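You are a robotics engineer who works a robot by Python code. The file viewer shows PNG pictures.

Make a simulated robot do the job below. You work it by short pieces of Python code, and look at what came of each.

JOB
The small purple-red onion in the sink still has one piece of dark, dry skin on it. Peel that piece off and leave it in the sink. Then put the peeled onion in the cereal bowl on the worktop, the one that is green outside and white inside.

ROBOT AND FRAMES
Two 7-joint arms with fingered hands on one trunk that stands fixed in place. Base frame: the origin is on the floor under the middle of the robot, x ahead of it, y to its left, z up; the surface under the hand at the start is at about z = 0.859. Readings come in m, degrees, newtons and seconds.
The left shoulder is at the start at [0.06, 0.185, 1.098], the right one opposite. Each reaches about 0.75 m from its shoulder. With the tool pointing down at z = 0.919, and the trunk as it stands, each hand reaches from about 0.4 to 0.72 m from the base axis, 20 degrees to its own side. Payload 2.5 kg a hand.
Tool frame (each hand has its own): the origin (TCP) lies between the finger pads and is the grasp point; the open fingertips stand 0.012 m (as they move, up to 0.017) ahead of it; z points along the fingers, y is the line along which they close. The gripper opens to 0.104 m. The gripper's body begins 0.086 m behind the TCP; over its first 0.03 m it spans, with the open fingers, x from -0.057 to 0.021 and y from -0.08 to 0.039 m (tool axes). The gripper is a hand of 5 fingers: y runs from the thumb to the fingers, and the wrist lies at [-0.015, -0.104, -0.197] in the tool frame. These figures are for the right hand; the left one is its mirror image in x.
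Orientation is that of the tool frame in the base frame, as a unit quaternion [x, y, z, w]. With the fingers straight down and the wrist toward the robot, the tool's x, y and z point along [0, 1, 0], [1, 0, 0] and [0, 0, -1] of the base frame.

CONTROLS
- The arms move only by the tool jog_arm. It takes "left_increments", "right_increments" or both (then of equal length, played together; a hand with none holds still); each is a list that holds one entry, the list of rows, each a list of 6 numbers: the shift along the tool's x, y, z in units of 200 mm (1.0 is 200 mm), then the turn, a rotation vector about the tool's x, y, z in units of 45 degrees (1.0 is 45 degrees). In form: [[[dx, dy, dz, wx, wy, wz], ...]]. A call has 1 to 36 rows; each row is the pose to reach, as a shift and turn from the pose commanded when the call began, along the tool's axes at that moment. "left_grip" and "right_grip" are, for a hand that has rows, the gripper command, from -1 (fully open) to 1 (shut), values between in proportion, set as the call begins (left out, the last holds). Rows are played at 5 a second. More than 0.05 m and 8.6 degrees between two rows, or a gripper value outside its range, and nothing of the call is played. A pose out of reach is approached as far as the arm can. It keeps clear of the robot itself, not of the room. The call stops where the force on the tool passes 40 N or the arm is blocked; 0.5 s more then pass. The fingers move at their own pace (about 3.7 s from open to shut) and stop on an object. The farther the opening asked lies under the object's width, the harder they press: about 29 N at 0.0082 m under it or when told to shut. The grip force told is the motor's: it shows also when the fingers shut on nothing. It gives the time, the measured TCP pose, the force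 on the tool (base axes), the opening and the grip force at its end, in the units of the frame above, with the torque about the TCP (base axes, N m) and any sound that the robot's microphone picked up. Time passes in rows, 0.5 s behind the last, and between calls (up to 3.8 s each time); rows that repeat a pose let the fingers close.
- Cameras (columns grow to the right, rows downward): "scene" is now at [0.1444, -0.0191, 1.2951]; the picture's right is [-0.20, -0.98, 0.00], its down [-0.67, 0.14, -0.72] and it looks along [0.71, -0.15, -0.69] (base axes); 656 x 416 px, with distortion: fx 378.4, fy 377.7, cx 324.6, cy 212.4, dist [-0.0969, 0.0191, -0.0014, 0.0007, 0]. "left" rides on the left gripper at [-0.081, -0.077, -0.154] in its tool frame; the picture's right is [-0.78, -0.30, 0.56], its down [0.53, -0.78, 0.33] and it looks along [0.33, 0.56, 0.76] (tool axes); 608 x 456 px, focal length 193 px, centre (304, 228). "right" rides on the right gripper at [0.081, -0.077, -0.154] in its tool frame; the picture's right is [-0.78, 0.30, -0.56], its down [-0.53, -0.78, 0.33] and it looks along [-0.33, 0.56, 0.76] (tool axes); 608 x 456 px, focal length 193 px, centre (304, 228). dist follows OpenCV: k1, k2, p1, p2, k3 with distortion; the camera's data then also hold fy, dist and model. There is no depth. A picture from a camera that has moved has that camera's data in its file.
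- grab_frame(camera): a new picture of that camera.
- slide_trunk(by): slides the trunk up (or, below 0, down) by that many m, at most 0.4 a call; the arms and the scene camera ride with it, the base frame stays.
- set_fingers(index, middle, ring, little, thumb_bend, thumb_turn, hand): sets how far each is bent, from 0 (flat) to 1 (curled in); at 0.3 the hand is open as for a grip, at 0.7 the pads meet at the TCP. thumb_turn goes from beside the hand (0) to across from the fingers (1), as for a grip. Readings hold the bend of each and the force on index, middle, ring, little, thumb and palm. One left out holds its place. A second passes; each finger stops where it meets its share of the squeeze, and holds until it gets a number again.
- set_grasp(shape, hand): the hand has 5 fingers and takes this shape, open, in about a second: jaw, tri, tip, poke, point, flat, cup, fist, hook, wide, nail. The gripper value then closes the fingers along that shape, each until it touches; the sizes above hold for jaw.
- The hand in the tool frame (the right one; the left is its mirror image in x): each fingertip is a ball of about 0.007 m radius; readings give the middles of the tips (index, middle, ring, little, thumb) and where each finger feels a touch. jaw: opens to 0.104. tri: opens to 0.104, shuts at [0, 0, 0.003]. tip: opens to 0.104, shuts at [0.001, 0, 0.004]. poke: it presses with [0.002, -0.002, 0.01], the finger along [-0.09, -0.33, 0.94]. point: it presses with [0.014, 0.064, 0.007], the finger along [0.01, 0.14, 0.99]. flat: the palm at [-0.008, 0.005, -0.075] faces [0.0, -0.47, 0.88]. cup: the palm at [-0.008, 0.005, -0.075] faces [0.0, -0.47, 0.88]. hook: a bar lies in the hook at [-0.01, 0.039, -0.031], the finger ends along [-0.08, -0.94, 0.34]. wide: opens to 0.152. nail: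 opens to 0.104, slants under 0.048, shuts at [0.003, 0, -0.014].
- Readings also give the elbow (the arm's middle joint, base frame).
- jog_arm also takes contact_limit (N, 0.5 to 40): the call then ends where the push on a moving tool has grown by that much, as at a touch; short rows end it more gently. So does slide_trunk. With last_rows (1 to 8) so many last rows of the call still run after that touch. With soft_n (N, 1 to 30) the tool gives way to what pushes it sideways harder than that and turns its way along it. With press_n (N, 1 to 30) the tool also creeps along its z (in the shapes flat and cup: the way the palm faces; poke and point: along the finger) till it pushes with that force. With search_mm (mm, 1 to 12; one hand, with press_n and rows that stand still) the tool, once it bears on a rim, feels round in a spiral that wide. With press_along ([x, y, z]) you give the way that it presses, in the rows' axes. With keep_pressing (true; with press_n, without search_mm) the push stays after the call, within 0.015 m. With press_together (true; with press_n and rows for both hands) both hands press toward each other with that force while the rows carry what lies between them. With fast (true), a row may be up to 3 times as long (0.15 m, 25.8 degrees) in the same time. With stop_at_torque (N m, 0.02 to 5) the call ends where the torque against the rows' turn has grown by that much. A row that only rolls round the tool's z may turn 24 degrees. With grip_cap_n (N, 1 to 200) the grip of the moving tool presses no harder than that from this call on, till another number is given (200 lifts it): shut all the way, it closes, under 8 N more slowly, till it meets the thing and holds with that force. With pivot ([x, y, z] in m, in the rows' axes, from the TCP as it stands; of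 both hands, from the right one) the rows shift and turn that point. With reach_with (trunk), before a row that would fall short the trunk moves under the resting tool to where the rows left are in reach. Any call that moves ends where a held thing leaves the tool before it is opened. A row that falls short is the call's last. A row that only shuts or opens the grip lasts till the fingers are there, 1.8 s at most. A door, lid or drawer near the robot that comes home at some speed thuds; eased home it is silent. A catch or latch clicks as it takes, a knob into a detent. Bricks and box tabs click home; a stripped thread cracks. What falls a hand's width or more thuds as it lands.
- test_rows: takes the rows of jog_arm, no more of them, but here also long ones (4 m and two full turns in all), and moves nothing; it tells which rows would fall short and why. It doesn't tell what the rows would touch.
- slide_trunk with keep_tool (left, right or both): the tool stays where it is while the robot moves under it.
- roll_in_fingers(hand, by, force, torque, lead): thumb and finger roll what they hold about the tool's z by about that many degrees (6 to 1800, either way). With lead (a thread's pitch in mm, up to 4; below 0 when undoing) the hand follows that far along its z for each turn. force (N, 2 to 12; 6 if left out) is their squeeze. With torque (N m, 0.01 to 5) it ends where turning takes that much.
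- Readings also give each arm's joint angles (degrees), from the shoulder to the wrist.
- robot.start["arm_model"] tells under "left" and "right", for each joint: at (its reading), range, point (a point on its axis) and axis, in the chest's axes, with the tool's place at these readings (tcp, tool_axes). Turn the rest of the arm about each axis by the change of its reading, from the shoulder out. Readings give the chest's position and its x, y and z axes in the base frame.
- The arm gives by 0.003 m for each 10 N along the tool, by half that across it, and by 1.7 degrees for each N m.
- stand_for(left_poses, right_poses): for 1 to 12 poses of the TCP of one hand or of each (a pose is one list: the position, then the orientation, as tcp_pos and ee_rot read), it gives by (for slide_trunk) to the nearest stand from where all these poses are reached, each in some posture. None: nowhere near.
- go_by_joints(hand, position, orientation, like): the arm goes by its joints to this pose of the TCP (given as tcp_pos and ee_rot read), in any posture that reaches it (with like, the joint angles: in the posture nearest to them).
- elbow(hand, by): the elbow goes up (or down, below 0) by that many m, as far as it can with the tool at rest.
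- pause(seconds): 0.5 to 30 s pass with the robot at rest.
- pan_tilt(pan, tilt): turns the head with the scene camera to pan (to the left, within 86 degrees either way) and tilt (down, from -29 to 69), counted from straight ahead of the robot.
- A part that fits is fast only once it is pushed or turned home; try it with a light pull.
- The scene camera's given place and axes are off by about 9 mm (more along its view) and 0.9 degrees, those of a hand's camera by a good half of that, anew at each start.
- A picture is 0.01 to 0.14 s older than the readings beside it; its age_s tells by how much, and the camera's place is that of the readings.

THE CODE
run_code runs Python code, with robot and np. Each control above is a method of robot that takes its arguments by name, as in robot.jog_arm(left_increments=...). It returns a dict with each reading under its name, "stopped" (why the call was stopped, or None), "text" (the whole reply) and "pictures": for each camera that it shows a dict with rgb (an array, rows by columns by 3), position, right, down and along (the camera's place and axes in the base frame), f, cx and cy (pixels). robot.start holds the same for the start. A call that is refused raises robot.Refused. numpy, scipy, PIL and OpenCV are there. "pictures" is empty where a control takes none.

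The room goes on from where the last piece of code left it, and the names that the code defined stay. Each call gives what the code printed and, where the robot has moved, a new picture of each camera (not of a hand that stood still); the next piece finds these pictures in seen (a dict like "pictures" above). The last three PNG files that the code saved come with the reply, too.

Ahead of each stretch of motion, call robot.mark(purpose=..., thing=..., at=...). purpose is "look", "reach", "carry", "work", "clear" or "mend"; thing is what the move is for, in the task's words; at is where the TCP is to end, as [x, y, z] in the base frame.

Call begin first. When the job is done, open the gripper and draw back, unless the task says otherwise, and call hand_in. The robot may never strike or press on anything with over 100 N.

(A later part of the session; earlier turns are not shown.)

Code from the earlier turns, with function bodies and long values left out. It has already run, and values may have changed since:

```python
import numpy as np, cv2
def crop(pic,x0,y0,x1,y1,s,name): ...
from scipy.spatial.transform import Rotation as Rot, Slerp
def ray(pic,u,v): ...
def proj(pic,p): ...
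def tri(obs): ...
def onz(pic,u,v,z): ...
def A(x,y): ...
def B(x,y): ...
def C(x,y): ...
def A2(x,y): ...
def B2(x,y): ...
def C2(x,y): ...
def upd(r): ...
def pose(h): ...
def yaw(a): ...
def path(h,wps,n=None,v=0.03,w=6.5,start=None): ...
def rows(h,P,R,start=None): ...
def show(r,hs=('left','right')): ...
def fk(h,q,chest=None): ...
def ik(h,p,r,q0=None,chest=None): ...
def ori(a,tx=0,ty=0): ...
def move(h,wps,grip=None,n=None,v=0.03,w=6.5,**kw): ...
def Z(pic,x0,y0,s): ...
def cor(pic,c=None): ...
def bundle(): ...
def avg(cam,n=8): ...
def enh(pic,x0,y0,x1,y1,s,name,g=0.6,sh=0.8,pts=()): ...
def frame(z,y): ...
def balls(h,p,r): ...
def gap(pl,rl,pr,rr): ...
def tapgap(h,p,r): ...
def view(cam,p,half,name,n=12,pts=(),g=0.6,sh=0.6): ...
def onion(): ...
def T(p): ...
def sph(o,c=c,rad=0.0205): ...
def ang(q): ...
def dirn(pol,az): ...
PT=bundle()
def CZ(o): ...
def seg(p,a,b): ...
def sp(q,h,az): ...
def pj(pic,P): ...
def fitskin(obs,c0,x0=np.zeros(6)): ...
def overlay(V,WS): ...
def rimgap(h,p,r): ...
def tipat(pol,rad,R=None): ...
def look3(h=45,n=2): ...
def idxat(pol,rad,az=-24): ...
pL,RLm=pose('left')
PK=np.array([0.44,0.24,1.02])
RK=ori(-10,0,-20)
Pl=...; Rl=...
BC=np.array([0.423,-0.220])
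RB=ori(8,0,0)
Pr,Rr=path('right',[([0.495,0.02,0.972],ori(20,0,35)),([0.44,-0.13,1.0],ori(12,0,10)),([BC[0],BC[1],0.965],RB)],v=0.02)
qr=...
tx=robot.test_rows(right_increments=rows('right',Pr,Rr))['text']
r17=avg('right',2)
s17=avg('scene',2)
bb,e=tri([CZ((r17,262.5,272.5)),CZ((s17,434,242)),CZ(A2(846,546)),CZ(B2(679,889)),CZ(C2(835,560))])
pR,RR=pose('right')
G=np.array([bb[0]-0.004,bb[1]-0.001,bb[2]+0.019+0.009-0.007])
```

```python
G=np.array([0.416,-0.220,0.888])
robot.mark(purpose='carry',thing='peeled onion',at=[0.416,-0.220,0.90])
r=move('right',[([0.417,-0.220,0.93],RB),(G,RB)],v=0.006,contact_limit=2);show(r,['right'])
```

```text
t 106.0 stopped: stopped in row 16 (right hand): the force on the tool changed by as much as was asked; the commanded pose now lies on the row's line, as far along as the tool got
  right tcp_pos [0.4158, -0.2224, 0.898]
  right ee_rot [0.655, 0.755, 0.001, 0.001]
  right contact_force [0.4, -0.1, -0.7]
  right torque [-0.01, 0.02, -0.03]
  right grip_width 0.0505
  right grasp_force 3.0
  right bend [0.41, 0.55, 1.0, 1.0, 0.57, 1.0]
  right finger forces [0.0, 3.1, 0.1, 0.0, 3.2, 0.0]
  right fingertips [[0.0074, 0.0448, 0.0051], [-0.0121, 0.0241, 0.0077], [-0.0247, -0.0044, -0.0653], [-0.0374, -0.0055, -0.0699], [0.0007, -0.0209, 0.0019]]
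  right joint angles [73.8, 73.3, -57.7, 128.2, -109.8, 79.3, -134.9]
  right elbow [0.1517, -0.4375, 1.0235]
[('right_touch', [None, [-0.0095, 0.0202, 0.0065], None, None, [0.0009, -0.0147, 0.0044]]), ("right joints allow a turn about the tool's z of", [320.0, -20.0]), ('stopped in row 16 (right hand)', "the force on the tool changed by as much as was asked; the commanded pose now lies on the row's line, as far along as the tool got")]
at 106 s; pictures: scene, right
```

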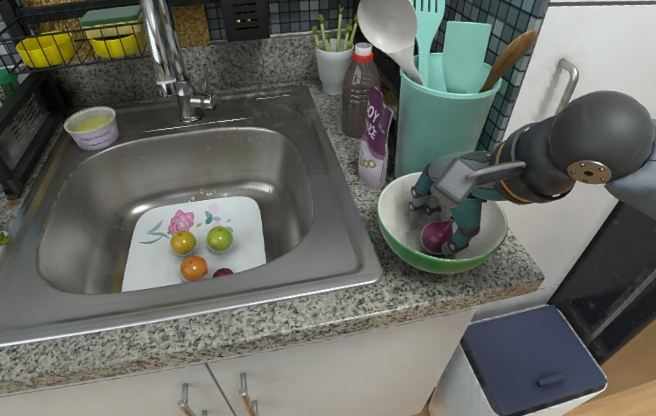

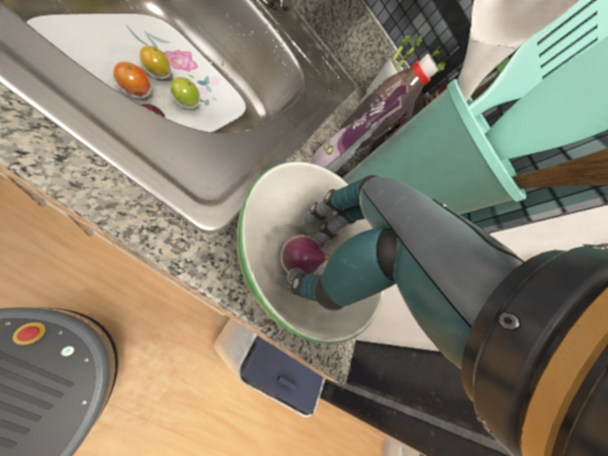

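```python
pR,RR=pose('right');E_=np.array([0.385,-0.19,1.06])
robot.mark(purpose='clear',thing='peeled onion',at=E_.tolist())
P,R=path('right',[(pR+[0.002,0,0.065],RR),(E_,ori(12,0,5))],v=0.022)
P=np.vstack([[pR]*4,P]);R=Rot.concatenate([RR]*4+[R])
tx=robot.test_rows(right_increments=rows('right',P,R))['text'];print(tx[:200])
if tx.startswith('every'):
    r=upd(robot.jog_arm(right_increments=rows('right',P,R),right_grip=0.0));show(r,['right'])
    s18=avg('scene',3);r18=avg('right',3);l18=avg('left',3)
    enh(s18,370,150,520,285,6,'a.png',g=1);u_,v_=proj(cor(r18),[0.58,0.09,0.73]);enh(r18,int(u_)-60,int(v_)-55,int(u_)+60,int(v_)+55,8,'b.png',g=1,pts=[PT[k] for k in('orange','yellow','green','ostem','ystem','gstem')])
```

```text
every row is in reach
right fingertips at the last pose, as now bent (base frame): [[0.427, -0.171, 1.055], [0.411, -0.194, 1.051], [0.387, -0.218, 1.122], [0.389, -0.231, 1.126], [0.364, -0.191, 1.05
t 110.0 stopped: None
  right tcp_pos [0.3856, -0.1875, 1.0597]
  right ee_rot [0.627, 0.778, 0.025, -0.034]
  right contact_force [-0.7, -0.9, -0.1]
  right torque [0.04, 0.0, -0.01]
  right grip_width 0.0523
  right grasp_force 0.0
  right bend [0.49, 0.5, 0.95, 0.96, 0.5, 1.0]
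  right finger forces [0.0, 0.0, 0.0, 0.0, 0.1, 0.0]
  right fingertips [[0.008, 0.0327, 0.0037], [-0.0089, 0.0328, 0.0042], [-0.0243, -0.007, -0.0541], [-0.0362, -0.008, -0.0616], [0.0003, -0.0338, 0.0027]]
  right joint angles [98.4, 58.0, -46.0, 114.6, -87.8, 105.4, -134.6]
  right elbow [0.2103, -0.4078, 1.0726]
[("right joints allow a turn about the tool's z of", [130.0, -30.0])]
at 110 s; pictures: scene, right, a.png, b.png
```

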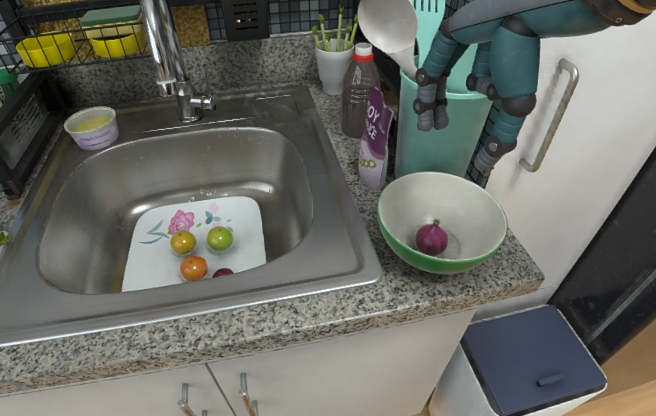

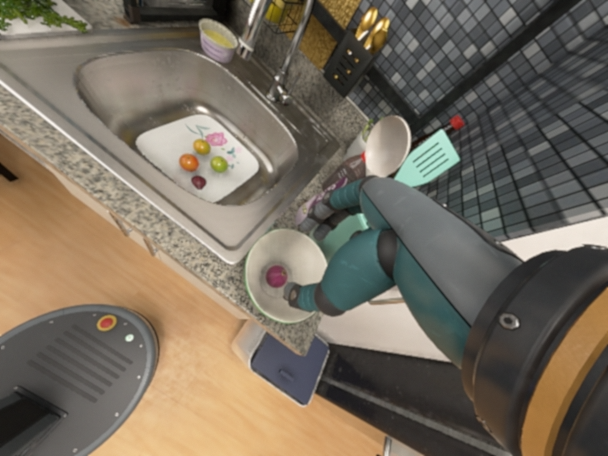

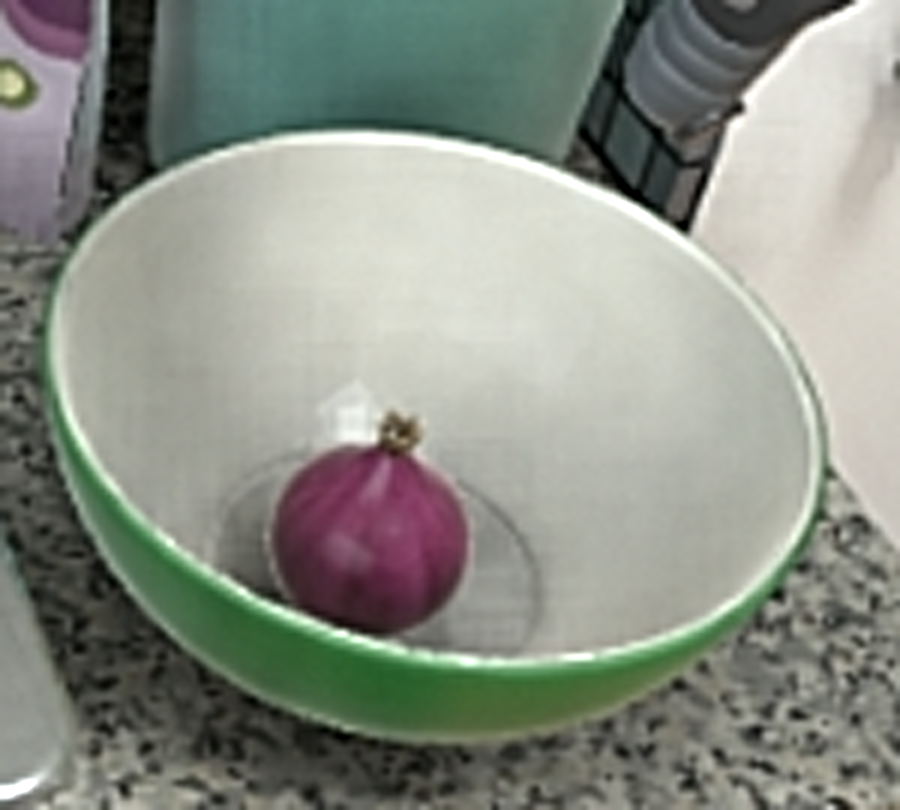

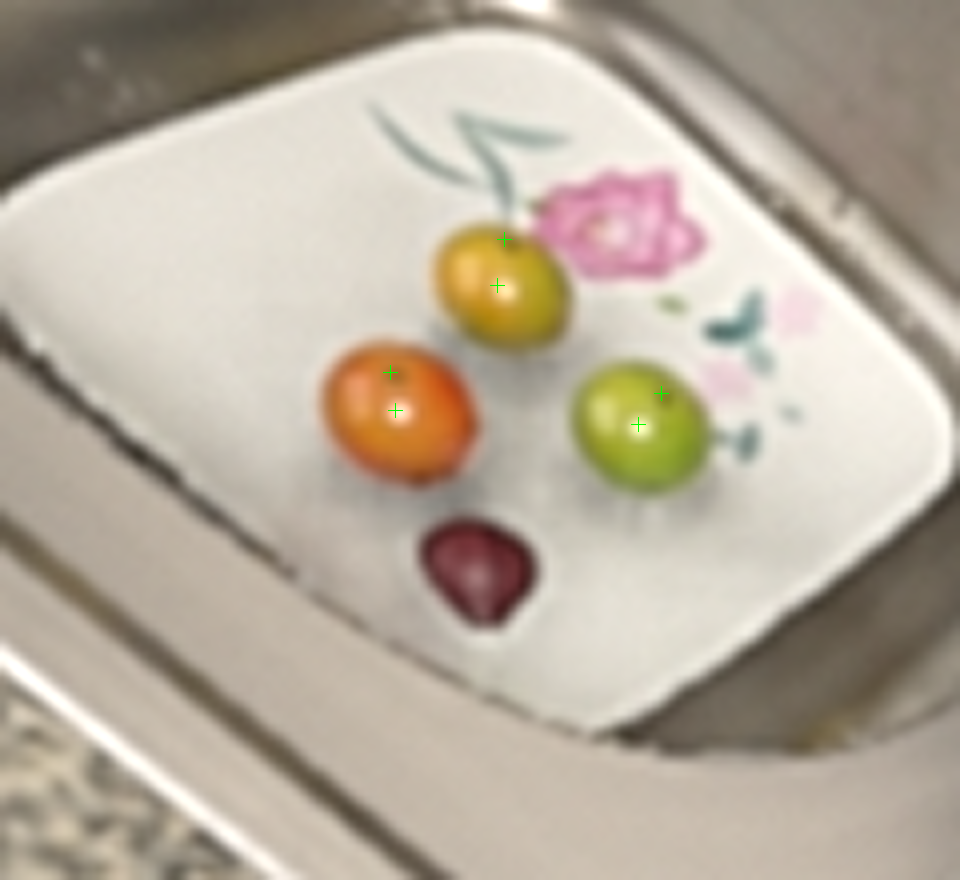

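Request:
hand_in()

```text
Handed in.
```

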